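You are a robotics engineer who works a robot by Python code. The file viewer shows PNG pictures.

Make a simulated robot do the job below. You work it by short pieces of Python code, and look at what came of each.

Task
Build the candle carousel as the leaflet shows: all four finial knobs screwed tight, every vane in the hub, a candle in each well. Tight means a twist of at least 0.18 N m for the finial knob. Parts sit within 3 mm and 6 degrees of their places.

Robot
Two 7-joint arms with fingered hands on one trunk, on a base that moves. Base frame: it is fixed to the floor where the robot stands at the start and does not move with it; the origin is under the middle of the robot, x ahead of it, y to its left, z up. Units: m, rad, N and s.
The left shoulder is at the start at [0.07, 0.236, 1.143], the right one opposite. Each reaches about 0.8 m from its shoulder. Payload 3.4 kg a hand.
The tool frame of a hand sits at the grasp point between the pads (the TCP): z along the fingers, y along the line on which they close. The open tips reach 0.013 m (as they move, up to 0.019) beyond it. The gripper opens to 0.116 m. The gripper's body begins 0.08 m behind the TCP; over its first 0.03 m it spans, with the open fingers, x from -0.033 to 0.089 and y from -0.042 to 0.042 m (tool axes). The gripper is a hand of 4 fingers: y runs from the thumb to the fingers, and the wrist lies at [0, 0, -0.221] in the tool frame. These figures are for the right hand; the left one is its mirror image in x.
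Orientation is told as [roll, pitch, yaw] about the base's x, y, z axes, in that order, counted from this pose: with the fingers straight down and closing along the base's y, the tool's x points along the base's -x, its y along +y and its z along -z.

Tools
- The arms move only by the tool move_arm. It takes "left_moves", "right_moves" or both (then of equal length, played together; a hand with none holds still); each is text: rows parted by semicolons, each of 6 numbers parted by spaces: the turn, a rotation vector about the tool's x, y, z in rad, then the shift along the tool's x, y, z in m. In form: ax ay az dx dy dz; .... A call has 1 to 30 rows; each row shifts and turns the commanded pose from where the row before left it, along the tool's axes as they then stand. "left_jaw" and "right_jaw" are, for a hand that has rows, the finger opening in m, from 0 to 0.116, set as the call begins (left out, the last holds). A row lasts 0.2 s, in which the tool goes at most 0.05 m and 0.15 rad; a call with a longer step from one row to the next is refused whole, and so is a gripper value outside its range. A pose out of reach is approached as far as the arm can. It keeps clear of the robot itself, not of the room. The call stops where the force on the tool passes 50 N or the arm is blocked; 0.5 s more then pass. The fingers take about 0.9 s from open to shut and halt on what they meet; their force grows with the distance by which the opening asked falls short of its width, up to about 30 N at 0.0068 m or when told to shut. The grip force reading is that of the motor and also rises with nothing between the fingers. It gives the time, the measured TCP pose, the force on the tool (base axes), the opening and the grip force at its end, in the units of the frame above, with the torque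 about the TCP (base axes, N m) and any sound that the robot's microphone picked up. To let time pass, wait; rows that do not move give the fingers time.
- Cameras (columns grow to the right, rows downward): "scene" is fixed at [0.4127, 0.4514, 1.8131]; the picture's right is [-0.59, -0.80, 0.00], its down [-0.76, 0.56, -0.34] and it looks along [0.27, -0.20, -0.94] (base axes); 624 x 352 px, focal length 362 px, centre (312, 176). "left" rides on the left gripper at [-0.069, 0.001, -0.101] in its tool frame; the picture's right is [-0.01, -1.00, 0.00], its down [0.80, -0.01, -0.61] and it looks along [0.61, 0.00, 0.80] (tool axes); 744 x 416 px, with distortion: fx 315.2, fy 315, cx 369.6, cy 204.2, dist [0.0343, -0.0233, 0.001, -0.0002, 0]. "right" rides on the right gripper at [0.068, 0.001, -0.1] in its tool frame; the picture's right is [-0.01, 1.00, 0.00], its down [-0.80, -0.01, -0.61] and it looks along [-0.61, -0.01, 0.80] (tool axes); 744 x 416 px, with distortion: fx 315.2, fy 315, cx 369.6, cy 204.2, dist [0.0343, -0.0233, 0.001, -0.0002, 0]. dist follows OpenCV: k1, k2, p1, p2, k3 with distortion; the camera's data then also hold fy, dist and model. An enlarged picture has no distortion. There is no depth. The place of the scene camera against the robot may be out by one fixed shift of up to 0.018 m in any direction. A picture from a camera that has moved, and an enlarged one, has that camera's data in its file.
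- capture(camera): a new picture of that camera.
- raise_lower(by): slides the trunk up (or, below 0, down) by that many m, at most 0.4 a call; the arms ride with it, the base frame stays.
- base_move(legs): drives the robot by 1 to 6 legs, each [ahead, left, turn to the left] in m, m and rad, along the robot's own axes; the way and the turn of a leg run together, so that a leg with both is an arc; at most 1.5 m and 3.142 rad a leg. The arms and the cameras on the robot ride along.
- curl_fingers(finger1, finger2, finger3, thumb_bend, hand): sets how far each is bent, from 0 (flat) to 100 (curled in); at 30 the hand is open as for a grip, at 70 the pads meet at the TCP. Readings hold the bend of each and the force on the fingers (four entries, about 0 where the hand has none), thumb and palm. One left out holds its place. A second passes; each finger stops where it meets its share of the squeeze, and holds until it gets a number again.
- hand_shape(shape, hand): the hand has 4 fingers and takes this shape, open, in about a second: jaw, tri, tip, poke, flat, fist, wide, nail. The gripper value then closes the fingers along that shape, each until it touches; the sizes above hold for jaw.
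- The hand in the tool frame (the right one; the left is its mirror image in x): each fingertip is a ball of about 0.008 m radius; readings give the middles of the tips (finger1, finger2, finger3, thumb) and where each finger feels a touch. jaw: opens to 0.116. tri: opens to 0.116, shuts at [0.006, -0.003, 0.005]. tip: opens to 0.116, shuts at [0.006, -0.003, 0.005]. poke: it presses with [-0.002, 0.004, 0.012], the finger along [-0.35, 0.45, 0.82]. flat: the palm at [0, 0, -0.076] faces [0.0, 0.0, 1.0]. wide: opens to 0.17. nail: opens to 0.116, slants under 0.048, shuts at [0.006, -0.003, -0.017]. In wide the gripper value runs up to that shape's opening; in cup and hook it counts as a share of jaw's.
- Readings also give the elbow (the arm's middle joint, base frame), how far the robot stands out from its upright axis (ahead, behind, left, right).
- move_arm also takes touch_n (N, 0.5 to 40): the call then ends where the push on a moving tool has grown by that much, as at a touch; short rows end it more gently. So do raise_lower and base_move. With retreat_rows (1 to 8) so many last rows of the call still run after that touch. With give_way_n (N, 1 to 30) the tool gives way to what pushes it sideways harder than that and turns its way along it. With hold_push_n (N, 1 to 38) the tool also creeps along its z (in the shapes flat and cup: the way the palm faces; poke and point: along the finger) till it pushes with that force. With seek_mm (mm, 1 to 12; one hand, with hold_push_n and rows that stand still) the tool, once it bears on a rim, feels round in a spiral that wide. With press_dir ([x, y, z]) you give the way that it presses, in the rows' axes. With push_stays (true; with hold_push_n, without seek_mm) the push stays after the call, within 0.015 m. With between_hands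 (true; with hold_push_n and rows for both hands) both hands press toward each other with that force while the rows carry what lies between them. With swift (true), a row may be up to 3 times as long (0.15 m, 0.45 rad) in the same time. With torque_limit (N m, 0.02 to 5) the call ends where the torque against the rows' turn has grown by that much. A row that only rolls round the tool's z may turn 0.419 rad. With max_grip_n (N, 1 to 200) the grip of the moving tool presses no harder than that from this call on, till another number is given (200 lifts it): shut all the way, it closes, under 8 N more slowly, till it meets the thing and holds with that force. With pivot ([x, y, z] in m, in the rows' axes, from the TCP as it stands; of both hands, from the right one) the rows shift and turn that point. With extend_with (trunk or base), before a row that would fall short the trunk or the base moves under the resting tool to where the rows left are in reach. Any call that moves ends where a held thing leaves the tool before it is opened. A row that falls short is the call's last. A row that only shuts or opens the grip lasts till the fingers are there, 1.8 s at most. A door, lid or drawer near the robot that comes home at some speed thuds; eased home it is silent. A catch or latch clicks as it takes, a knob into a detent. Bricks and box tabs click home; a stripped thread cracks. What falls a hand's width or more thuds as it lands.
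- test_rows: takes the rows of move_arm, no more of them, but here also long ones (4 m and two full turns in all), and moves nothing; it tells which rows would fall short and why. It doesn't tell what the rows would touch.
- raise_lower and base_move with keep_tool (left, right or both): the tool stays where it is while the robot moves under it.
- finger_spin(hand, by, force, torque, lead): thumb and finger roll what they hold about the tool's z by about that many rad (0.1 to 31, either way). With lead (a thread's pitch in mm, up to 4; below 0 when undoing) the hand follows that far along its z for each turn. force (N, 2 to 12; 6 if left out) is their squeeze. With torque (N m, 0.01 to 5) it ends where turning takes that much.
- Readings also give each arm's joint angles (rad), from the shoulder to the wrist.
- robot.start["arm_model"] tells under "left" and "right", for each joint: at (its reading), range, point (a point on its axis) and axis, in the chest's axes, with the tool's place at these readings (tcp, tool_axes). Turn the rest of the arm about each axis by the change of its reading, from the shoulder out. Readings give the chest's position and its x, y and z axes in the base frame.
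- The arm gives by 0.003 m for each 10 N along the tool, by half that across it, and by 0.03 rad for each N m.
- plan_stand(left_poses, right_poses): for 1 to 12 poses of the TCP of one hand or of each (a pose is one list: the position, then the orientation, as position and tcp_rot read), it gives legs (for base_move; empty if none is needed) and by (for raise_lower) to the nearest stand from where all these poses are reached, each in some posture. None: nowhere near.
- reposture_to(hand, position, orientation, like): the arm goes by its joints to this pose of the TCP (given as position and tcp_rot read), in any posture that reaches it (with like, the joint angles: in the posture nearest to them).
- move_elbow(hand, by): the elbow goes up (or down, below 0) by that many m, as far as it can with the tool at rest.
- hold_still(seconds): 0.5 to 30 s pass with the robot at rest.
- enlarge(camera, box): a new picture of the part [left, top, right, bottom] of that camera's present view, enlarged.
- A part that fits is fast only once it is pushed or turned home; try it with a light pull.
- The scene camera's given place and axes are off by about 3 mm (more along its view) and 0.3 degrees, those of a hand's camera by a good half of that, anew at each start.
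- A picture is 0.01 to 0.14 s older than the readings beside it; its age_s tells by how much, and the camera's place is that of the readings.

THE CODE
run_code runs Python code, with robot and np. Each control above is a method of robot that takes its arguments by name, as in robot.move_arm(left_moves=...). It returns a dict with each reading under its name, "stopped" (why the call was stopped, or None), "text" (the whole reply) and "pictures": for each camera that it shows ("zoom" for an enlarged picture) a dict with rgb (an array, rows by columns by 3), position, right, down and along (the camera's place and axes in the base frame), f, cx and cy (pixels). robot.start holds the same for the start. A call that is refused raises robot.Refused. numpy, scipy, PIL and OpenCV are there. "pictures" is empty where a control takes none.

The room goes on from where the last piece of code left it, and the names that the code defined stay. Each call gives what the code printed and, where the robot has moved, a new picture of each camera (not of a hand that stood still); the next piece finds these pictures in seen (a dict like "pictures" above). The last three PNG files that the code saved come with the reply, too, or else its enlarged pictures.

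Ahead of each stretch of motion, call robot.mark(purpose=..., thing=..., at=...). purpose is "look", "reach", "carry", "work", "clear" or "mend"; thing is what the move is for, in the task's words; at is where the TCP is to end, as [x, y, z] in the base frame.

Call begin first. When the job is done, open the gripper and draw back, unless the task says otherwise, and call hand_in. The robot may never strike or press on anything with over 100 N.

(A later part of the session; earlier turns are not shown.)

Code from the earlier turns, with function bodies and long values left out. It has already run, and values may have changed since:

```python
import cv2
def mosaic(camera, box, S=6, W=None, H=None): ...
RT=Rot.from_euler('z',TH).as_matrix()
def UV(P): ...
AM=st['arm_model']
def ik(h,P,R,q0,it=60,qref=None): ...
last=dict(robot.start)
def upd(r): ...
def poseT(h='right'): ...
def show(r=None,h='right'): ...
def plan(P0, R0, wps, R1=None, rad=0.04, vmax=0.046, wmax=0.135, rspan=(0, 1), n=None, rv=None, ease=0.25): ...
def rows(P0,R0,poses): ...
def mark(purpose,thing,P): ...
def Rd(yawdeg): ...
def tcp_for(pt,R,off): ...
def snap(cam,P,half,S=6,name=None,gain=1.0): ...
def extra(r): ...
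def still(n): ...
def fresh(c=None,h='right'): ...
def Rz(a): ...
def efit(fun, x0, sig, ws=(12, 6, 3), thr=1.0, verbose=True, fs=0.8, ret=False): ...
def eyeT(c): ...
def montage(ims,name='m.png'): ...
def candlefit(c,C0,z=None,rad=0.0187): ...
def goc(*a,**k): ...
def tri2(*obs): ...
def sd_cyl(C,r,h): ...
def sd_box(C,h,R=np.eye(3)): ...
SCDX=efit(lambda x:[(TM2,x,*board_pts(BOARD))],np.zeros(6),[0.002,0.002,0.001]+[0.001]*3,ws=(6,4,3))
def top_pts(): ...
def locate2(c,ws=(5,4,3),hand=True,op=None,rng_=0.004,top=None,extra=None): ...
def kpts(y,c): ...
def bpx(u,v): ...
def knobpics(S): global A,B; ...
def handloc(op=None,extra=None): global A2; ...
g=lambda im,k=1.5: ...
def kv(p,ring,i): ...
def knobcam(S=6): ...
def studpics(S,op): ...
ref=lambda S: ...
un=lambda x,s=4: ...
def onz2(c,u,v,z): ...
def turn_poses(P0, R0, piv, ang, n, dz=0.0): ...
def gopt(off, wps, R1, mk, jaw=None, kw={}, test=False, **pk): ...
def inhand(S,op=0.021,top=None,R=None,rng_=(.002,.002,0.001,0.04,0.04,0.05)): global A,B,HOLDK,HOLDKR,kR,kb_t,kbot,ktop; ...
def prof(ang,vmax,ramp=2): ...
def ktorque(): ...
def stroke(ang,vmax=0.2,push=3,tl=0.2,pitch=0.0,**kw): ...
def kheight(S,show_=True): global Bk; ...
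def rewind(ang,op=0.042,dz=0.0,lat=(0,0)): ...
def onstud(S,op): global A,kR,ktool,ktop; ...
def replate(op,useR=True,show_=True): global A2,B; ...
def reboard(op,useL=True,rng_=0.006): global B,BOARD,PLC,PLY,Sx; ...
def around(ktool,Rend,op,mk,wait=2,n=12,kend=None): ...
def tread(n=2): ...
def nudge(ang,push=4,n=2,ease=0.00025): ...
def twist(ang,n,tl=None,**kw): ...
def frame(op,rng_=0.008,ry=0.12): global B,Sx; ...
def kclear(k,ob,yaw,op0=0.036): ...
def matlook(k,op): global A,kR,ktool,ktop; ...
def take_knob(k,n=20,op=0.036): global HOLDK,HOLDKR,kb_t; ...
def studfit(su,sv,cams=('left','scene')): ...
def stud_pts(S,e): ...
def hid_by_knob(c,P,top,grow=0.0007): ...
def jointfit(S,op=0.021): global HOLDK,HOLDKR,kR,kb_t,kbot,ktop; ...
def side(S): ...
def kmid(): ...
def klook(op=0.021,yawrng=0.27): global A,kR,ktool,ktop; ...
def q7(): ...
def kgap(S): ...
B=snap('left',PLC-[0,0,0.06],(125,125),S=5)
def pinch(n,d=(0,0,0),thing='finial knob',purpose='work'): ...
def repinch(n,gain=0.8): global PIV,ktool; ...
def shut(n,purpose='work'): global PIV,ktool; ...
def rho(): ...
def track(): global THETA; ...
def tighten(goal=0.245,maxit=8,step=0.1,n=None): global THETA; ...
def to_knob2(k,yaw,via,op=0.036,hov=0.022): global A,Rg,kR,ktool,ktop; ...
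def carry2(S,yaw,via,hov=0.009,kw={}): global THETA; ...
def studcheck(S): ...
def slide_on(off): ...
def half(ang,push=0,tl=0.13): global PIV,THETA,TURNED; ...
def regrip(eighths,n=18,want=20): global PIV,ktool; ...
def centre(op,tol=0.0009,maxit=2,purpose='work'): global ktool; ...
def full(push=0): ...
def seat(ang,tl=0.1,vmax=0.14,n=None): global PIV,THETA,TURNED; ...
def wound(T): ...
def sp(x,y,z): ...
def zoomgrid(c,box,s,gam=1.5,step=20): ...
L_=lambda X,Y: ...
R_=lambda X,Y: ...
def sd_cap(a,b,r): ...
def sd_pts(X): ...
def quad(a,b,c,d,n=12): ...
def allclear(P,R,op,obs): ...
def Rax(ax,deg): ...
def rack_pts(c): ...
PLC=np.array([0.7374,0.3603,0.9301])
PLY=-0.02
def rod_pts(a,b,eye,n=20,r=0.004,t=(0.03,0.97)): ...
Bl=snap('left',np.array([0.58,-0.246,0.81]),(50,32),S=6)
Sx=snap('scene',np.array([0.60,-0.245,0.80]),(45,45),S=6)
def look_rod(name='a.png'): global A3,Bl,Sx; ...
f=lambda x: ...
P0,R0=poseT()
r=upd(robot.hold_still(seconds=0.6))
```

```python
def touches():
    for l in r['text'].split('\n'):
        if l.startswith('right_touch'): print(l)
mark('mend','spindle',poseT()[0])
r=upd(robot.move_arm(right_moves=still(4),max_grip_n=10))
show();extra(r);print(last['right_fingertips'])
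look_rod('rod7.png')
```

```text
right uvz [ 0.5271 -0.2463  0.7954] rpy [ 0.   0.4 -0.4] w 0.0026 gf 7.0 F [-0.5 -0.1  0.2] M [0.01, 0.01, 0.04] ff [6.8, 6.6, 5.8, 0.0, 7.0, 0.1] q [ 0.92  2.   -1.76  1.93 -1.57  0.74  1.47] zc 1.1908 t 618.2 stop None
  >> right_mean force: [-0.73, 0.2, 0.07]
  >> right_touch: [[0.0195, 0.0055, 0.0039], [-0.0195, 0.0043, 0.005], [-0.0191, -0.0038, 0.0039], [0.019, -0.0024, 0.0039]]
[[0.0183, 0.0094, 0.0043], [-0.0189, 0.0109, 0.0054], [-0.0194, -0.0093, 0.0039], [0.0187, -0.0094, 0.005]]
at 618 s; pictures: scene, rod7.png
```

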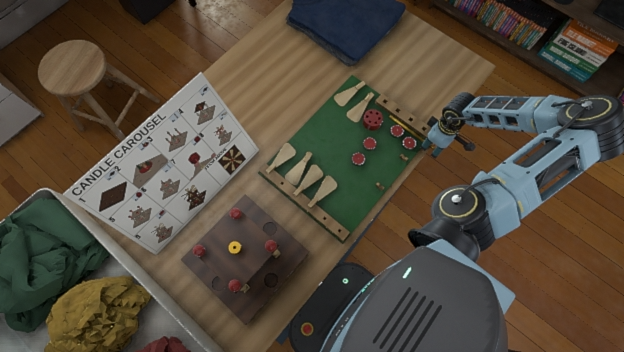

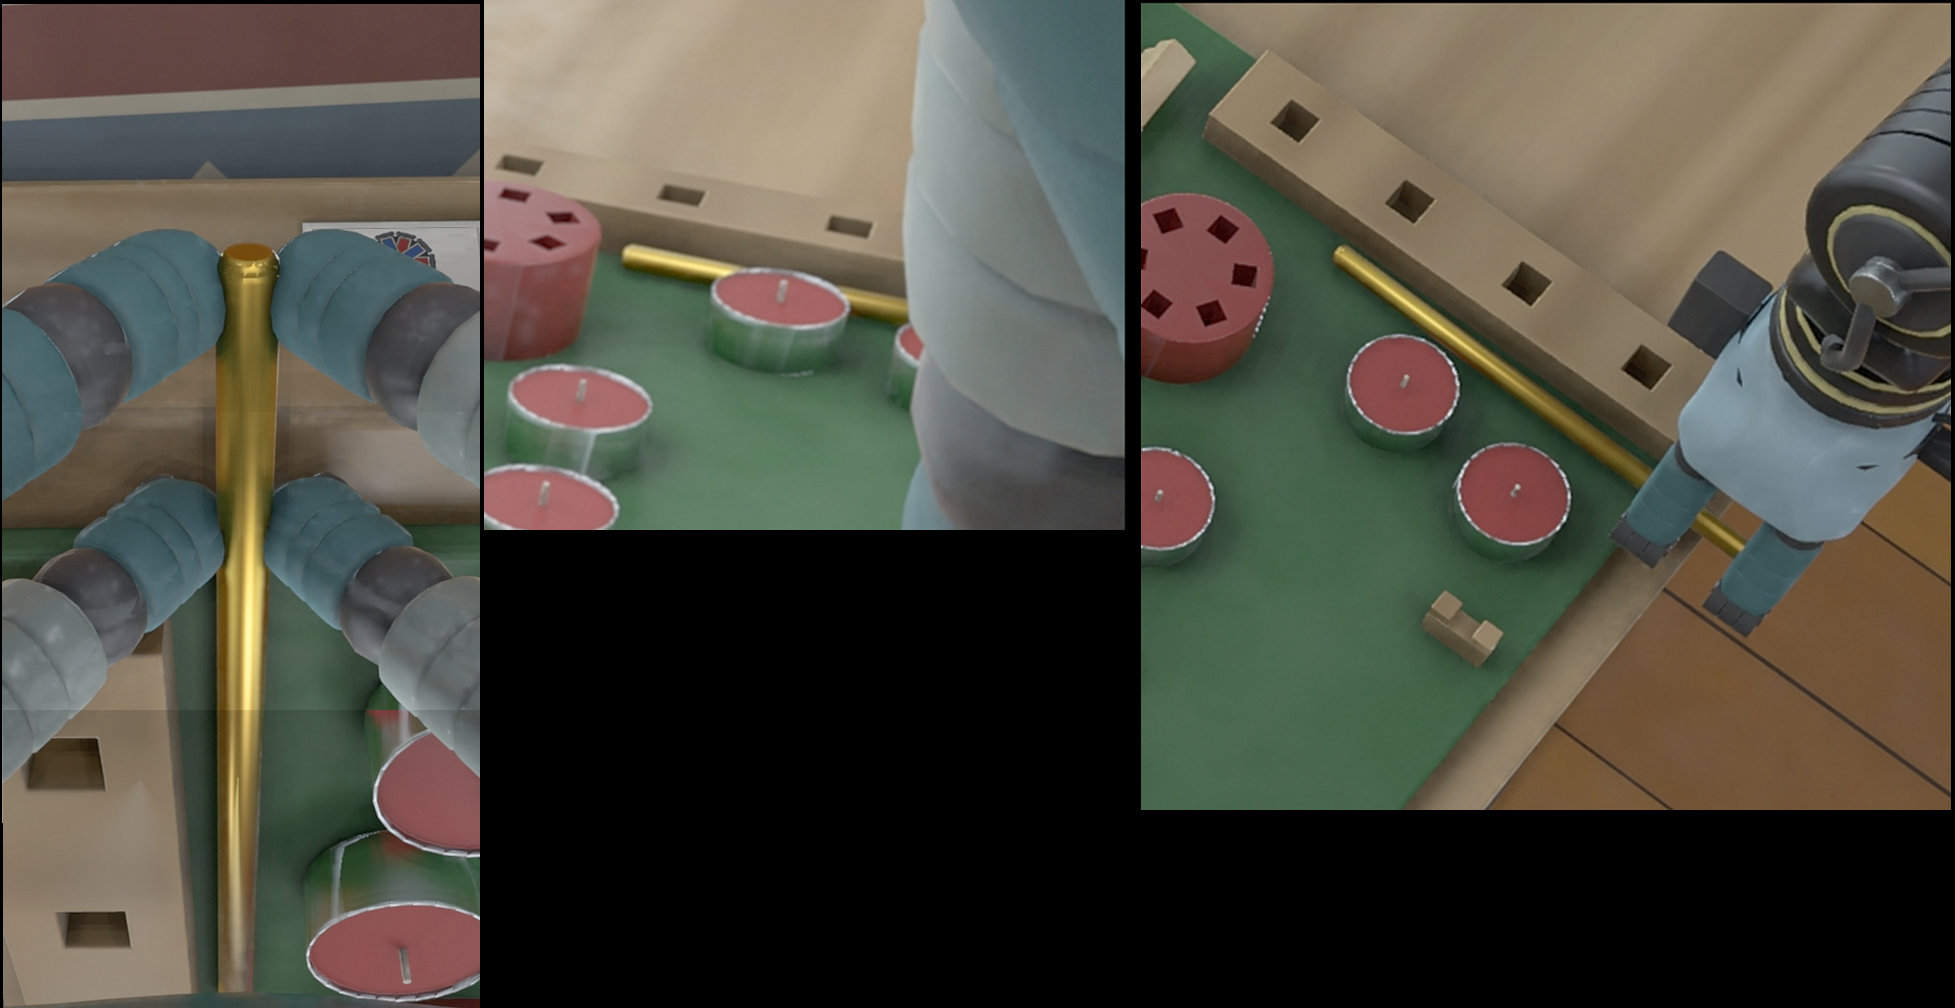

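```python
def Rh(psi):
    z=np.array([np.cos(np.radians(psi)),np.sin(np.radians(psi)),0]);x=np.array([0,0,1.]);return np.stack([x,np.cross(z,x),z],1)
TIP=np.array([0.0245-0.190,0.001,0.0045])
P0,R0=poseT()
print(AM['right']['range'])
def testpath(ps,P0,R0):
    t=robot.test_rows(right_moves=rows(P0,R0,ps));return t['text']
for psi in(45,60,75,90):
    Rf=Rh(psi);BT=np.r_[PLC[:2],0.948]
    for zt in(0.965,0.82):
        Pf=tcp_for(np.r_[PLC[:2],zt],Rf,TIP)
        ps=plan(P0,R0,[P0+[0,0,0.06],np.array([0.62,-0.12,1.08]),np.array([0.70,0.2,1.15]),Pf+[0,0,1.13-Pf[2]]],Rf,rspan=(0.05,0.6),n=24)
        if zt<.9: ps+=plan(ps[-1][0],Rf,[Pf],n=5)
        print(psi,zt,Pf.round(3),testpath(ps,P0,R0)[:300])
kn={f'k{i}':sd_cyl(np.r_[PLC[:2]+Rz(PLY)[:2,:2]@np.array(s)*.06,PLC[2]],.0135,.029) for i,s in enumerate([(1,1),(1,-1),(-1,1),(-1,-1)])}
kn['bush']=sd_cyl(PLC,.014,.018);kn['plate']=sd_box(PLC-[0,0,.004],np.array([.074,.074,.004]))
for psi in(45,60,90):
    for z in(.995,.985,.98):
        print(psi,z,allclear(np.r_[(PLC-Rh(psi)@[0,0.001,.0045])[:2],z],Rh(psi),0.004,kn))
```

```text
[[-1.15192, 2.96706], [-0.40143, 2.56563], [-2.56563, 2.56563], [0.03491, 2.51327], [-2.86234, 2.86234], [-2.00713, 2.00713], [-3.00197, 3.00197]]
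45 0.965 [0.734 0.358 1.13 ] right hand would fall short: row 16, 17, 18, 19, 20, 21, 22, 23, 24 (row 16: joint 4 at its end (1 is at the shoulder); short by 0.004 m and 0.017 rad; the last pose is in reach with the trunk moved by 0.05 m; with extend_with the robot looks for a place from which the rows are in reach)
right finge
45 0.82 [0.734 0.358 0.985] right hand would fall short: row 16, 17, 18, 19, 20, 21, 22, 23, 24, 25, 26, 27, 28, 29 (row 16: joint 4 at its end (1 is at the shoulder); short by 0.004 m and 0.017 rad; another posture of the arm reaches the last pose; with extend_with the robot looks for a place from which the rows are in reach)
60 0.965 [0.734 0.357 1.13 ] right hand would fall short: row 17, 18, 19, 20, 21, 22, 23, 24 (row 17: joint 4 at its end (1 is at the shoulder); short by 0.008 m and 0.0 rad; another posture of the arm reaches the last pose; with extend_with the robot looks for a place from which the rows are in reach)
right fingertips at the l
60 0.82 [0.734 0.357 0.985] right hand would fall short: row 17, 18, 19, 20, 21, 22, 23, 24, 25, 26, 27, 28 (row 17: joint 4 at its end (1 is at the shoulder); short by 0.008 m and 0.0 rad; another posture of the arm reaches the last pose; with extend_with the robot looks for a place from which the rows are in reach)
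right fin
75 0.965 [0.735 0.356 1.13 ] every row is in reach
right fingertips at the last pose, as now bent (base frame): [[0.645, 0.519, 1.149], [0.645, 0.519, 1.111], [0.625, 0.519, 1.111], [0.626, 0.52, 1.149]]
75 0.82 [0.735 0.356 0.985] every row is in reach
right fingertips at the last pose, as now bent (base frame): [[0.645, 0.519, 1.005], [0.645, 0.519, 0.967], [0.625, 0.519, 0.967], [0.626, 0.52, 1.005]]
90 0.965 [0.736 0.356 1.13 ] every row is in reach
right fingertips at the last pose, as now bent (base frame): [[0.645, 0.521, 1.15], [0.645, 0.521, 1.112], [0.626, 0.516, 1.112], [0.626, 0.517, 1.15]]
90 0.82 [0.736 0.356 0.985] every row is in reach
right fingertips at the last pose, as now bent (base frame): [[0.645, 0.521, 1.005], [0.645, 0.521, 0.967], [0.626, 0.516, 0.967], [0.626, 0.517, 1.005]]
45 0.995 {'k0': 64.9, 'k1': 42.4, 'k2': 43.2, 'k3': 0.9, 'bush': 19.7, 'plate': 29.9}
45 0.985 {'k0': 63.8, 'k1': 40.2, 'k2': 41.0, 'k3': -9.1, 'bush': 9.7, 'plate': 19.9}
45 0.98 {'k0': 63.7, 'k1': 39.8, 'k2': 40.6, 'k3': -14.1, 'bush': 4.7, 'plate': 14.9}
60 0.995 {'k0': 61.6, 'k1': 28.4, 'k2': 52.6, 'k3': 1.1, 'bush': 19.7, 'plate': 29.9}
60 0.985 {'k0': 60.5, 'k1': 25.5, 'k2': 50.6, 'k3': -8.7, 'bush': 9.7, 'plate': 19.9}
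60 0.98 {'k0': 60.4, 'k1': 24.9, 'k2': 50.3, 'k3': -13.2, 'bush': 4.7, 'plate': 14.9}
90 0.995 {'k0': 57.4, 'k1': 9.3, 'k2': 56.4, 'k3': 8.7, 'bush': 19.7, 'plate': 32.4}
90 0.985 {'k0': 56.2, 'k1': 2.6, 'k2': 55.1, 'k3': 2.5, 'bush': 9.7, 'plate': 22.4}
90 0.98 {'k0': 56.1, 'k1': 0.9, 'k2': 55.0, 'k3': 1.0, 'bush': 4.7, 'plate': 17.4}
at 618 s; pictures: scene
```

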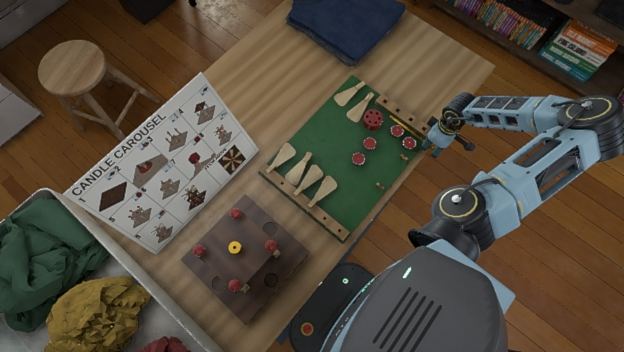

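```python
fresh()
P0,R0=poseT();ps=plan(P0,R0,[P0+[-0.002,0.002,0.035]],Rax((0,1,0),4)@R0,vmax=0.006)
mark('carry','spindle',ps[-1][0]);r=upd(robot.move_arm(right_moves=rows(P0,R0,ps)));show();extra(r);print(last['right_fingertips'])
look_rod('rod8.png')
```

```text
right uvz [ 0.5242 -0.2474  0.8302] rpy [-0.2  4.4 -0.4] w 0.0036 gf 10.0 F [-0.6  0.5 -0.7] M [0.02, 0.08, 0.01] ff [9.8, 8.4, 8.2, 0.0, 10.0, 0.0] q [ 0.9   2.06 -1.64  1.98 -1.55  0.91  1.48] zc 1.1908 t 620.6 stop None
  >> right_touch: [[0.0193, 0.0053, 0.004], [-0.0171, 0.0045, 0.0044], [-0.0193, -0.004, 0.0037], [0.0189, -0.0032, 0.0031]]
[[0.0195, 0.0101, 0.0036], [-0.0187, 0.009, 0.0045], [-0.0187, -0.0087, 0.0039], [0.0193, -0.0098, 0.0038]]
at 621 s; pictures: scene, right, rod8.png
```

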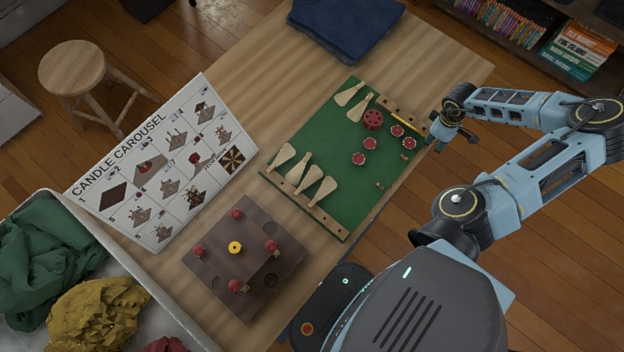

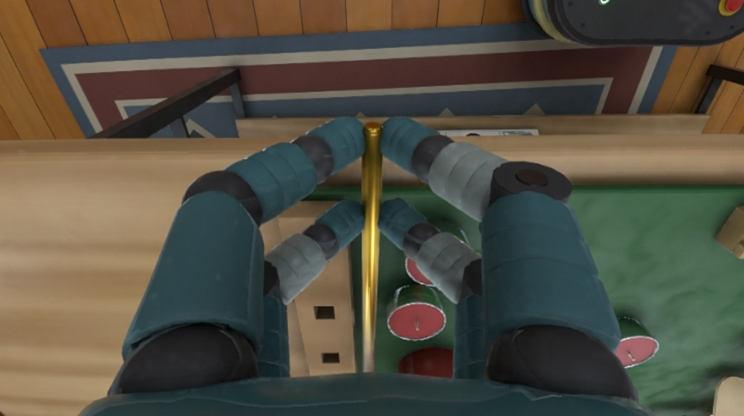

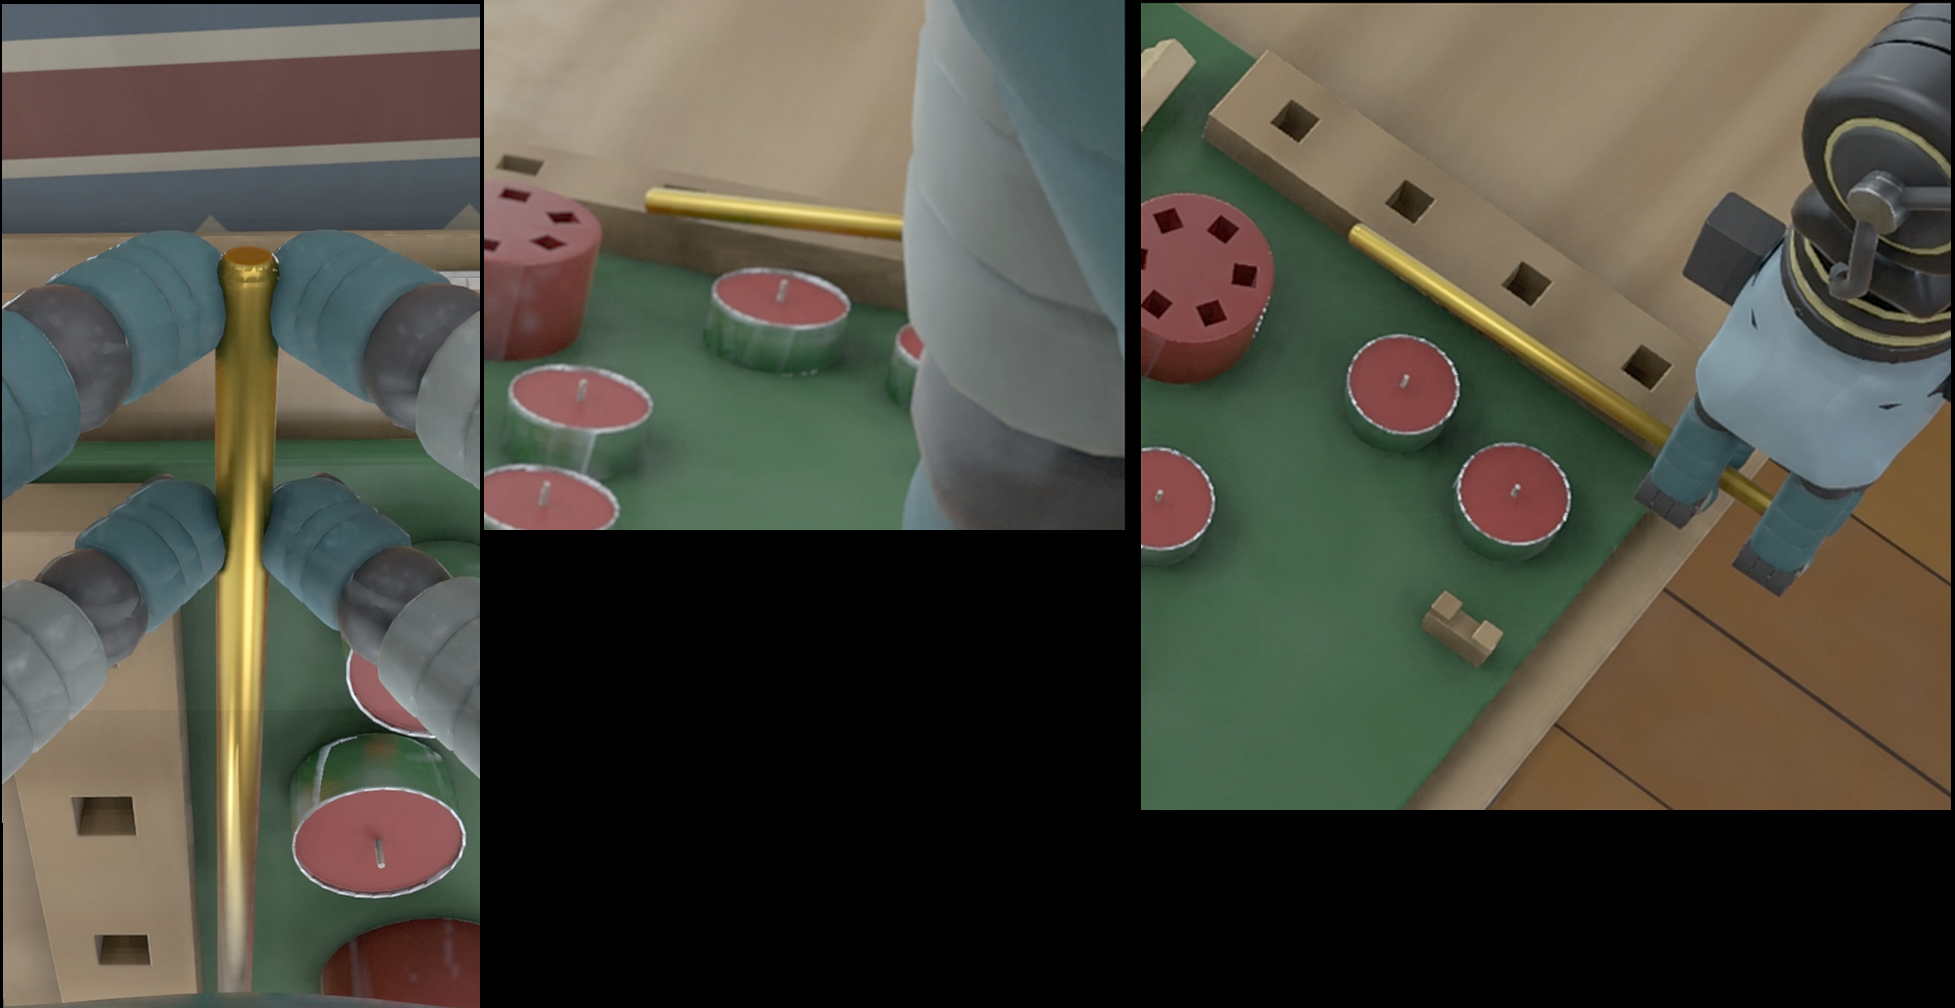

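```python
RF=Rh(90+np.degrees(PLY));P0,R0=poseT()
HV=tcp_for(np.r_[PLC[:2],0.948+0.022],RF,TIP)
ps=plan(P0,R0,[np.array([0.56,-0.235,0.93]),np.array([0.68,-0.11,1.07]),np.array([0.738,0.14,1.15]),HV],RF,rspan=(0,0.62),rad=0.09,vmax=0.04,wmax=0.11)
tp=np.array([P+R@TIP for P,R in ps]);print(len(ps));print(tp[::2].round(3))
t=testpath(ps,P0,R0);print(t)
if 'every row is in reach' in t:
    mark('carry','spindle',ps[-1][0]);r=upd(robot.move_arm(right_moves=rows(P0,R0,ps)));show();extra(r);print(last['right_fingertips'])
```

```text
30
[[ 0.693 -0.248  0.816]
 [ 0.7   -0.255  0.832]
 [ 0.712 -0.259  0.857]
 [ 0.724 -0.251  0.877]
 [ 0.735 -0.232  0.892]
 [ 0.744 -0.205  0.904]
 [ 0.748 -0.167  0.917]
 [ 0.746 -0.118  0.928]
 [ 0.738 -0.059  0.937]
 [ 0.727  0.007  0.946]
 [ 0.723  0.077  0.962]
 [ 0.735  0.154  0.977]
 [ 0.738  0.234  0.978]
 [ 0.738  0.311  0.973]
 [ 0.737  0.355  0.97 ]]
every row is in reach
right fingertips at the last pose, as now bent (base frame): [[0.645, 0.519, 1.156], [0.643, 0.52, 1.118], [0.626, 0.515, 1.118], [0.626, 0.515, 1.156]]
right uvz [ 0.5969 -0.1959  0.9705] rpy [ 19.   29.6 -19.6] w 0.0 gf 10.0 F [ 0.  -0.3  0.4] M [-0.01, -0.01, -0.01] ff [0.0, 0.1, 0.0, 0.1, 0.1, 0.0] q [-0.05  2.07 -0.62  1.57 -0.63  1.51  1.54] zc 1.1924 t 624.1 stop stopped in row 10 (right hand): the held thing left the tool; the commanded pose is now the measured one
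  >> stopped in row 10 (right hand): the held thing left the tool; the commanded pose is now the measured one
[[0.0187, 0.0071, 0.0053], [-0.0188, 0.0059, 0.005], [-0.019, -0.0069, 0.0048], [0.0186, -0.0059, 0.0055]]
at 624 s; pictures: scene, right
```

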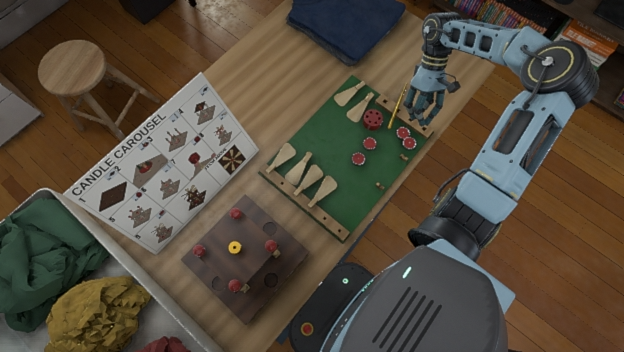

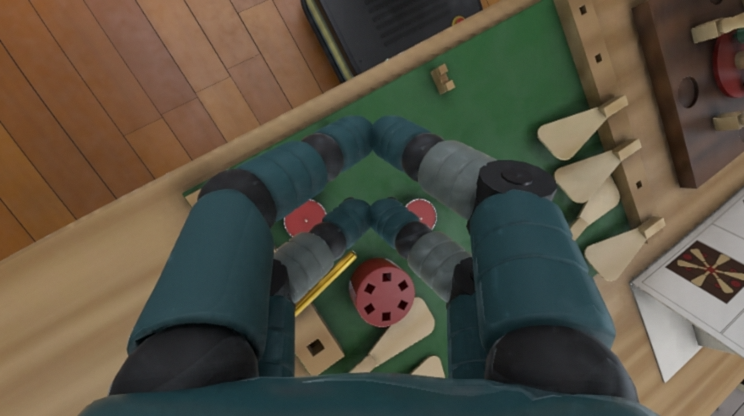

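```python
print(r['text'][:400])
def look_area(name,C=(0.68,-0.27,0.80),half=75):
    global Sx,Bl
    Sx=snap('scene',np.array(C),(half,half),S=6);Sx['dx']=SCDX.copy()
    Bl=snap('left',np.array(C)+[0.03,0,0],(55,40),S=6);Bl['dx']=B['dx'].copy()
    montage([cv2.resize(g(Sx['rgb']),None,fx=1.3,fy=1.3,interpolation=cv2.INTER_CUBIC),cv2.resize(g(Bl['rgb'],1.7)[::-1,::-1],None,fx=1.4,fy=1.4,interpolation=cv2.INTER_CUBIC)],name)
look_area('rod9.png')
```

```text
clock: 624.1
left_position: [0.4609, 0.7434, 1.1451]
left_tcp_rot: [0.002, 0.291, 2.26]
left_wrist_force: [0.4, -0.2, -0.1]
left_moment: [0.0, 0.04, -0.05]
left_grip_width: 0.116
left_grasp_force: 0.2
left_shape: jaw
left_bend: [30.0, 30.0, 30.0, 30.0]
left_finger forces: [0.1, 0.0, 0.1, 0.1, 0.0, 0.0]
left_fingertips: [[-0.0187, 0.067, 0.0051], [0.0188, 0.0665, 0.005], [0.0183, -0.0656, 0.0046],
at 625 s; pictures: none, as the robot has not moved
```

View /workdir/runs/start0/rod9.png

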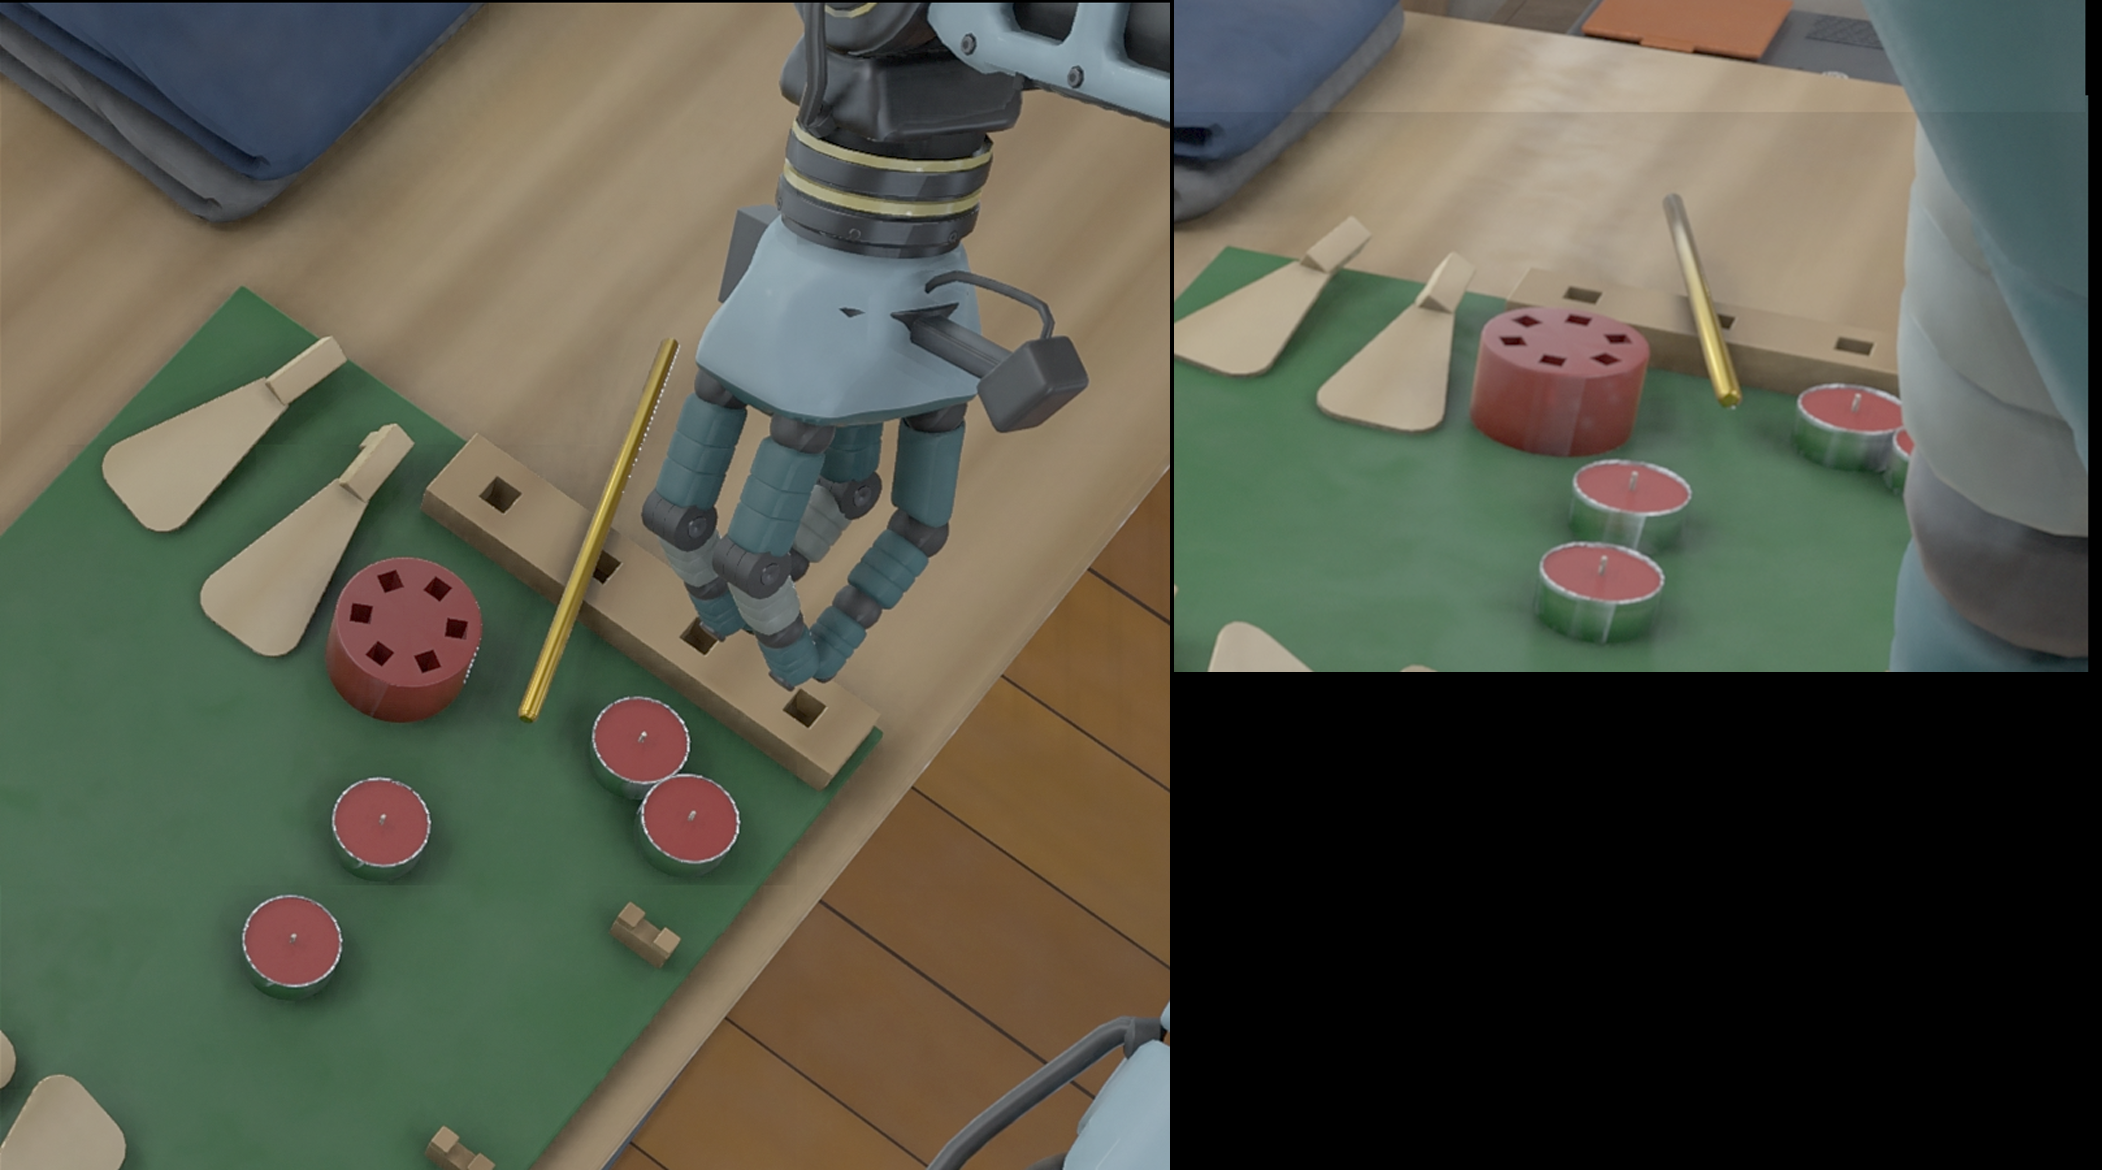

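```python
S_old=Sx
look_area('rod10.png')
print(np.abs(Sx['rgb'].astype(float)-S_old['rgb']).mean())
Hh,Ww=Bl['rgb'].shape[:2]
Lp=lambda X,Y:(Bl,Ww-1-((X-1174+.5)/1.4-.5),Hh-1-((Y+.5)/1.4-.5))
Sp_=lambda X,Y:(Sx,(X+.5)/1.3-.5,(Y+.5)/1.3-.5)
a,e1=tri2(Sp_(526,716),Lp(1729,398));b,e2=tri2(Sp_(671,342),Lp(1673,198));print(a,e1,b,e2,np.linalg.norm(a-b))
def f(x):
    return [(c,c['dx'],*rod_pts(a+[x[0],0,x[1]],b+[x[2],0,x[3]],eyeT(c),25,0.0039,t=(0.03,0.95))) for c in(Sx,Bl)]
x=efit(f,np.zeros(4),[.002]*4,ws=(5,3));RA=a+[x[0],0,x[1]];RB_=b+[x[2],0,x[3]];print(RA,RB_,np.degrees(np.arctan2(*(RB_-RA)[[1,0]])))
for n,C in dict(c1=(0.6205,-0.2166,0.805),c2=(0.5885,-0.1985,0.805),c3=(0.6798,-0.1289,0.805),c4=(0.6755,-0.0667,0.805)).items():
    print(n,candlefit(Sx,np.array(C)))
print('hub',candlefit(Sx,np.array([0.7214,-0.1976,0.822]),rad=0.028))
```

```text
0.794961316872428
[ 0.6635 -0.1974  0.8145] [0.0009, 0.0009] [ 0.7197 -0.3752  0.8147] [0.001, 0.001] 0.18638389888962026
efit n 100 inl 67 med 0.56
[ 0.6621 -0.1974  0.8109] [ 0.7196 -0.3752  0.8108] -72.06313680432928
efit n 39 inl 18 med 1.46
c1 [ 0.6237 -0.2228  0.8051]
efit n 23 inl 8 med 1.5
c2 [ 0.5887 -0.2044  0.805 ]
efit n 40 inl 16 med 1.28
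c3 [ 0.6796 -0.1285  0.805 ]
efit n 40 inl 26 med 0.37
c4 [ 0.6752 -0.0663  0.805 ]
efit n 37 inl 16 med 1.25
hub [ 0.7229 -0.1968  0.8221]
at 625 s; pictures: none, as the robot has not moved
```

```python
dR=(RB_-RA)/np.linalg.norm(RB_-RA);RAe=(RA+RB_)/2-dR*0.095
GC=RAe+dR*0.145;YG=np.degrees(np.arctan2(dR[1],dR[0]))+180;RG=Rd(YG);print(GC,YG)
H=GC+[0,0,0.03]
mark('mend','spindle',H)
r=upd(robot.hand_shape(shape='nail',hand='right'));show();print(last['right_fingertips'],last['right_bend'])
P0,R0=poseT()
r=goc([np.array([0.66,-0.29,0.95]),H+[0,0,0.04],H],RG,jaw=0.016,mk=('mend','spindle'),rad=0.04,rspan=(0,0.85));print(last['right_fingertips'],last['right_bend'])
A3=mosaic('right',[230,60,510,376],S=4);A3['kind']='right';fresh(A3)
Sx=snap('scene',H,(30,30),S=6);Sx['dx']=SCDX.copy()
Bl=snap('left',H,(20,20),S=6);Bl['dx']=B['dx'].copy()
montage([g(A3['rgb']),np.vstack([cv2.resize(g(Sx['rgb']),(720,720),interpolation=cv2.INTER_CUBIC),cv2.resize(g(Bl['rgb'],1.7)[::-1,::-1],(720,720),interpolation=cv2.INTER_CUBIC)])],'rod11.png')
```

```text
[ 0.7063 -0.3339  0.8108] 107.93686319567072
right uvz [ 0.598  -0.1962  0.9702] rpy [ 18.9  29.6 -19.5] w 0.1153 gf 0.0 F [-0.  -0.1  0.2] M [0.02, 0.02, -0.02] ff [0.0, 0.0, 0.0, 0.0, 0.1, 0.0] q [-0.06  2.07 -0.62  1.57 -0.63  1.51  1.54] zc 1.1917 t 625.8 stop None
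[[0.0192, 0.0625, 0.0056], [-0.0192, 0.0603, 0.0068], [-0.0189, -0.0603, 0.0071], [0.0192, -0.0632, 0.0055]] [32.0, 34.0, 34.0, 30.0]
right uvz [ 0.7049 -0.3334  0.8397] rpy [ -0.   -0.1 107.8] w 0.0159 gf 0.0 F [0.3 0.4 0. ] M [0.01, 0.01, 0.03] ff [0.0, 0.1, 0.0, 0.0, 0.0, 0.1] q [-0.89  1.8   0.21  1.17 -1.11  1.01 -0.73] zc 1.1917 t 631.8 stop None
[[0.0183, 0.0168, -0.0181], [-0.0192, 0.0158, -0.0167], [-0.0195, -0.0157, -0.0169], [0.0193, -0.0157, -0.0179]] [70.0, 70.0, 70.0, 48.0]
at 632 s; pictures: scene, right, rod11.png
```

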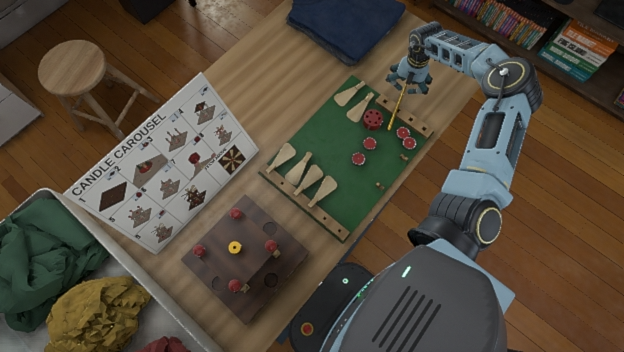

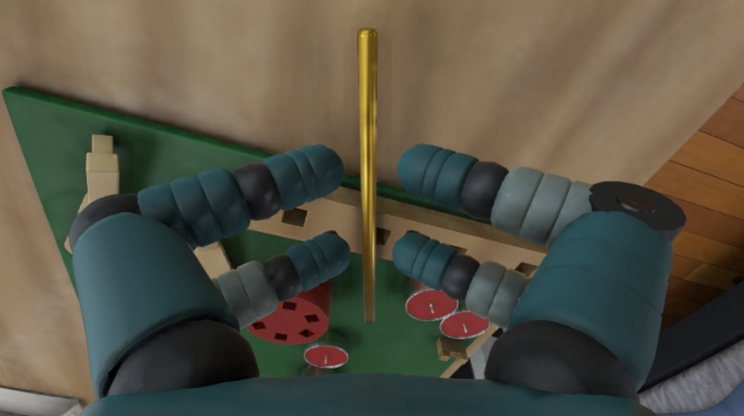

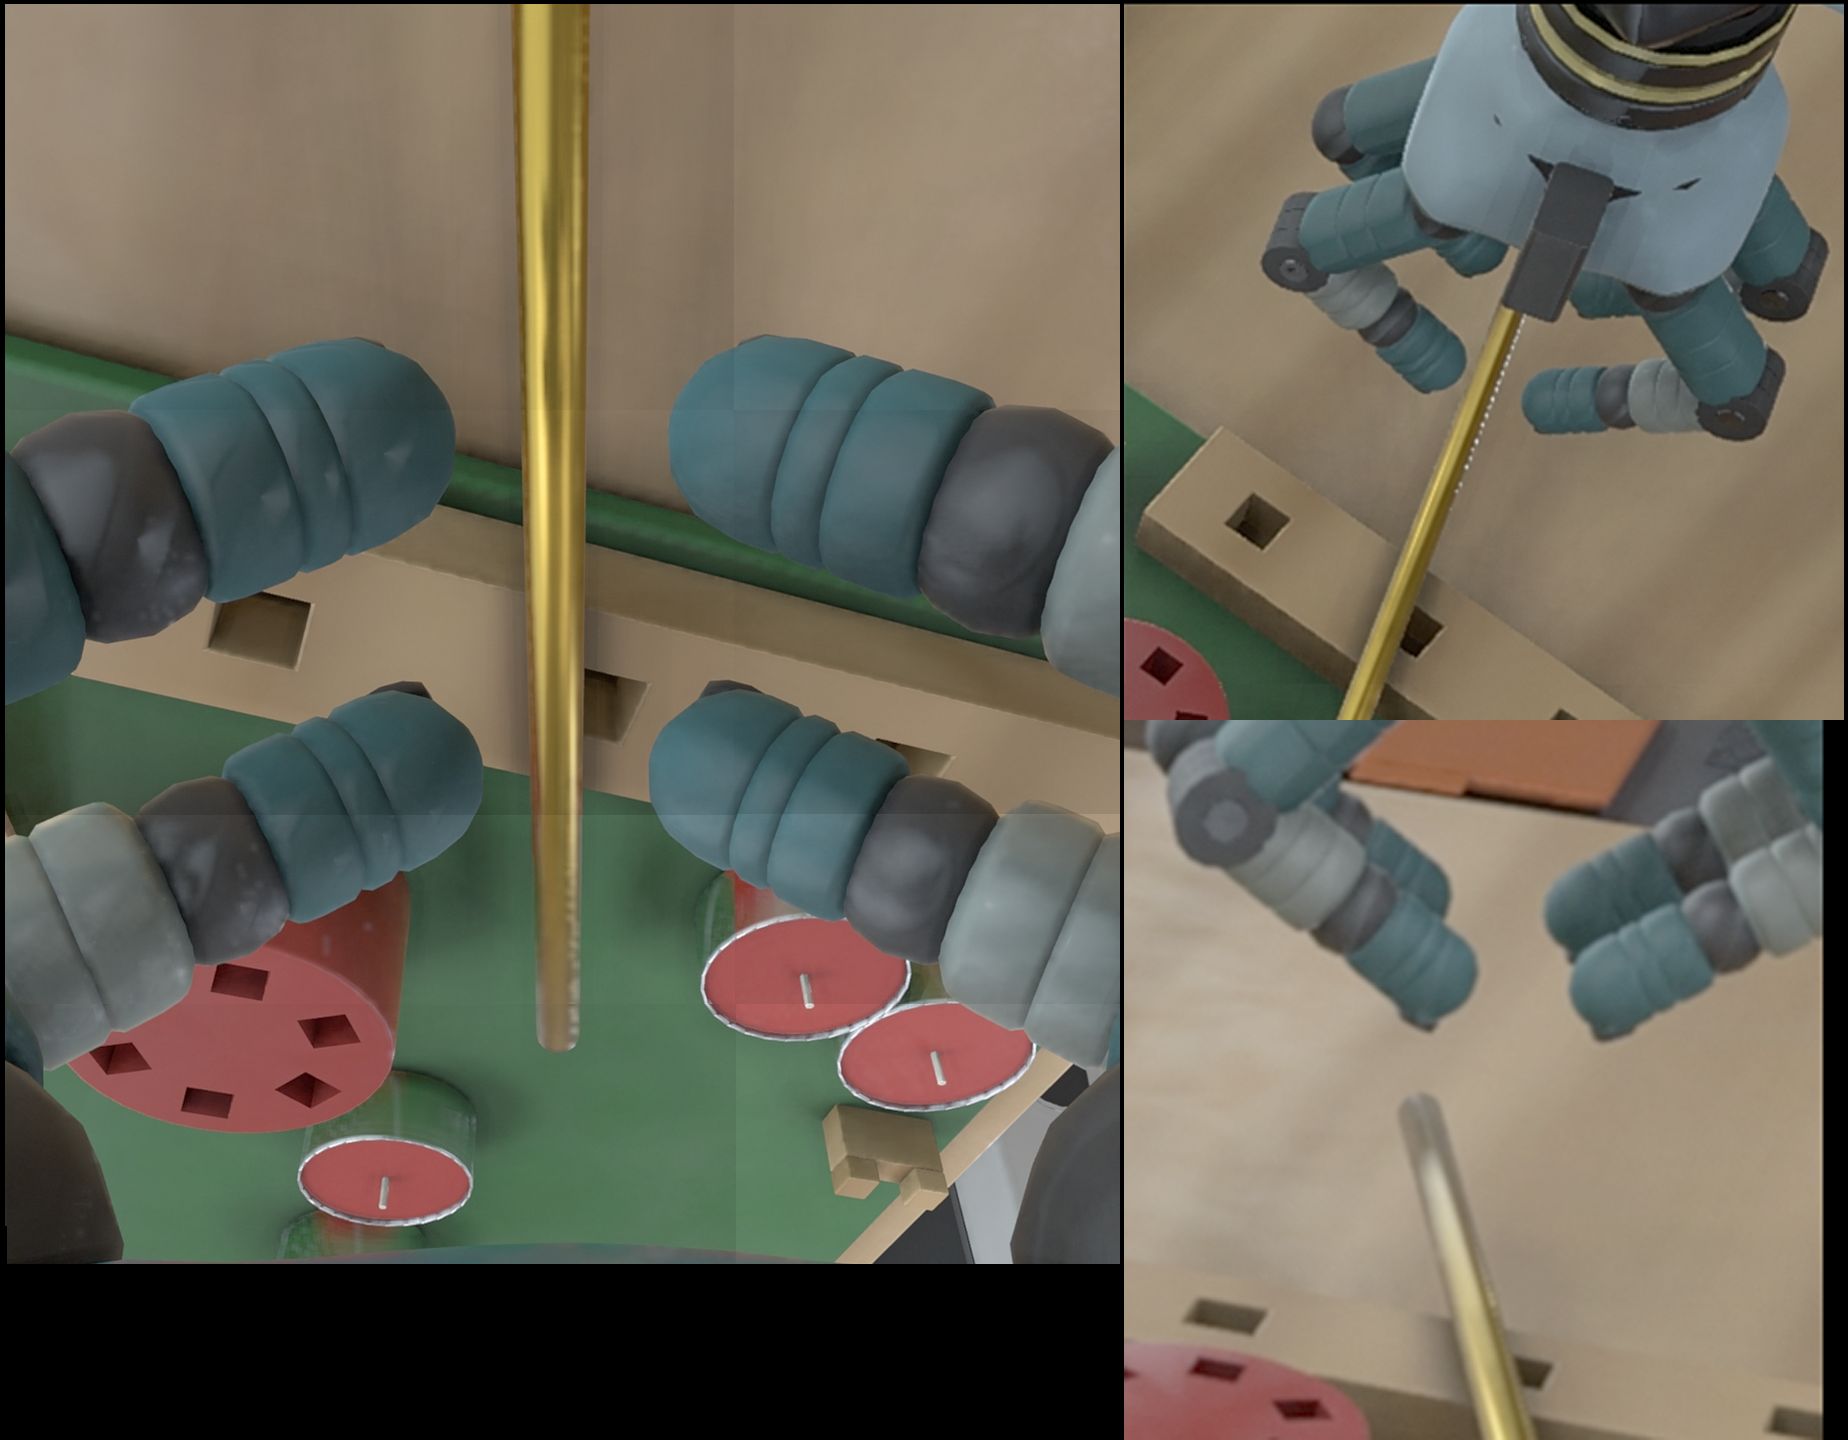

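```python
def Rap(az,p):
    a,p=np.radians(az),np.radians(p);x=np.array([np.cos(p)*np.cos(a),np.cos(p)*np.sin(a),np.sin(p)]);z=np.array([np.sin(p)*np.cos(a),np.sin(p)*np.sin(a),-np.cos(p)])
    return np.stack([x,np.cross(z,x),z],1)
P0,R0=poseT();print(np.abs(Rap(-72.1,0)-R0).max())
def keys(K,n):
    K=np.array(K,float);from scipy.interpolate import PchipInterpolator
    t=np.linspace(0,1,len(K));f=PchipInterpolator(t,K,axis=0);return [(k[:3],Rap(k[3],k[4])) for k in f(np.linspace(0,1,n+1)[1:])]
for name,K in dict(
  plus=[[*P0,-72,0],[0.71,-0.33,0.93,-60,30],[0.73,-0.30,1.0,-35,62],[0.78,-0.22,1.06,5,85],[0.78,-0.05,1.12,50,90],[0.74,0.16,1.13,85,90],[0.736,0.356,1.11,89,90]],
  minus=[[*P0,-72,0],[0.68,-0.33,0.87,-125,5],[0.65,-0.30,0.90,-185,15],[0.66,-0.22,0.98,-235,45],[0.70,-0.05,1.08,-262,80],[0.74,0.16,1.13,-270,90],[0.736,0.356,1.11,-271,90]]).items():
    ps=keys(K,30);print(name,testpath(ps,P0,R0)[:420])
print([k for k in last if 'chest' in k],last['chest position'],last['right_elbow'],UV(np.array(last['right_elbow'])))
```

```text
0.0009930450438833636
plus every row is in reach
right fingertips at the last pose, as now bent (base frame): [[0.655, 0.498, 1.128], [0.655, 0.499, 1.09], [0.623, 0.492, 1.09], [0.624, 0.491, 1.128]]
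minus every row is in reach
right fingertips at the last pose, as now bent (base frame): [[0.655, 0.498, 1.128], [0.655, 0.499, 1.09], [0.624, 0.492, 1.09], [0.624, 0.491, 1.128]]
['chest position', 'chest axes'] [0.2588, 0.3668, 1.1917] [0.5069, -0.0897, 1.2134] [ 0.4734 -0.2023  1.2134]
at 632 s; pictures: scene
```

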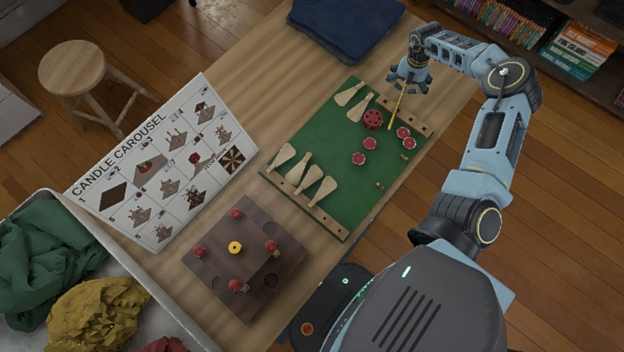

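```python
def chest():
    C=np.array(last['chest position']);Ax=np.array(last['chest axes']).T;u,_,vt=np.linalg.svd(Ax);return C,u@vt
def jtraj(ps,q0=None,dz=0):
    C,Ax=chest();C=C+[0,0,dz];q=np.array(last['right_joint angles'] if q0 is None else q0);out=[]
    for P,R in ps:
        q,e=ik('right',Ax.T@(RT@P-C),Ax.T@RT@R,q);out.append(np.r_[q,e])
    return np.array(out)
print(jtraj([(P0,R0)]).round(2))
for name,K in dict(
  plus=[[*P0,-72,0],[0.71,-0.33,0.93,-60,30],[0.73,-0.30,1.0,-35,62],[0.78,-0.22,1.06,5,85],[0.78,-0.05,1.12,50,90],[0.74,0.16,1.13,85,90],[0.736,0.356,1.11,89,90]],
  minus=[[*P0,-72,0],[0.68,-0.33,0.87,-125,5],[0.65,-0.30,0.90,-185,15],[0.66,-0.22,0.98,-235,45],[0.70,-0.05,1.08,-262,80],[0.74,0.16,1.13,-270,90],[0.736,0.356,1.11,-271,90]]).items():
    print(name);print(jtraj(keys(K,60))[1::4].round(2))
```

```text
[[-0.89  1.81  0.21  1.17 -1.11  1.01 -0.72  0.  ]]
plus
[[-0.44  1.69 -0.05  1.34 -1.43  1.07 -0.56  0.  ]
 [-0.12  1.95 -0.53  1.62 -1.5   0.8  -0.37  0.  ]
 [-0.07  2.14 -0.66  1.84 -1.8   0.6  -0.06  0.  ]
 [ 0.1   2.19 -0.82  2.04 -2.39  0.6   0.33  0.  ]
 [ 0.64  2.1  -1.22  2.17 -2.86  0.68  0.32  0.  ]
 [ 1.82  2.24 -2.04  2.2  -2.86  0.56 -0.43  0.  ]
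 [ 1.91  2.27 -2.11  2.12 -2.86  0.16 -0.59  0.  ]
 [ 1.78  2.18 -2.04  2.01 -2.85 -0.24 -0.56  0.  ]
 [ 1.57  2.08 -1.87  1.96 -2.86 -0.56 -0.48  0.  ]
 [ 1.35  1.96 -1.66  1.94 -2.86 -0.79 -0.43  0.  ]
 [ 0.98  1.82 -1.29  1.94 -2.86 -0.92 -0.41  0.  ]
 [ 0.12  1.75 -0.43  1.98 -2.86 -1.01 -0.42  0.  ]
 [-0.61  1.89  0.29  2.06 -2.73 -0.95 -0.53  0.  ]
 [-0.88  2.1   0.56  2.11 -2.49 -0.8  -0.73  0.  ]
 [-1.11  2.31  0.8   2.09 -2.27 -0.66 -0.91  0.  ]]
minus
[[-0.78  1.78  0.14  1.21 -1.17  1.03 -0.51  0.  ]
 [-0.47  1.74 -0.1   1.3  -1.29  1.07 -0.07  0.  ]
 [-0.36  1.82 -0.27  1.36 -1.25  1.06  0.34  0.  ]
 [-0.35  1.9  -0.33  1.4  -1.19  1.08  0.77  0.  ]
 [-0.41  1.96 -0.31  1.4  -1.09  1.16  1.17  0.  ]
 [-0.56  2.01 -0.18  1.3  -0.94  1.33  1.48  0.  ]
 [-0.8   2.07 -0.02  1.09 -0.68  1.6   1.71  0.  ]
 [-0.92  2.08  0.06  0.94 -0.43  1.85  1.92  0.  ]
 [-0.86  2.03  0.08  1.02 -0.18  1.97  2.22  0.  ]
 [-0.62  1.92  0.02  1.3   0.02  1.85  2.52  0.  ]
 [-0.41  1.87 -0.07  1.59  0.14  1.6   2.66  0.  ]
 [-0.48  1.9   0.08  1.82  0.29  1.33  2.67  0.  ]
 [-0.67  2.01  0.31  1.98  0.48  1.08  2.56  0.  ]
 [-0.86  2.16  0.53  2.07  0.68  0.87  2.41  0.  ]
 [-1.07  2.33  0.76  2.08  0.91  0.69  2.22  0.  ]]
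at 632 s; pictures: none, as the robot has not moved
```

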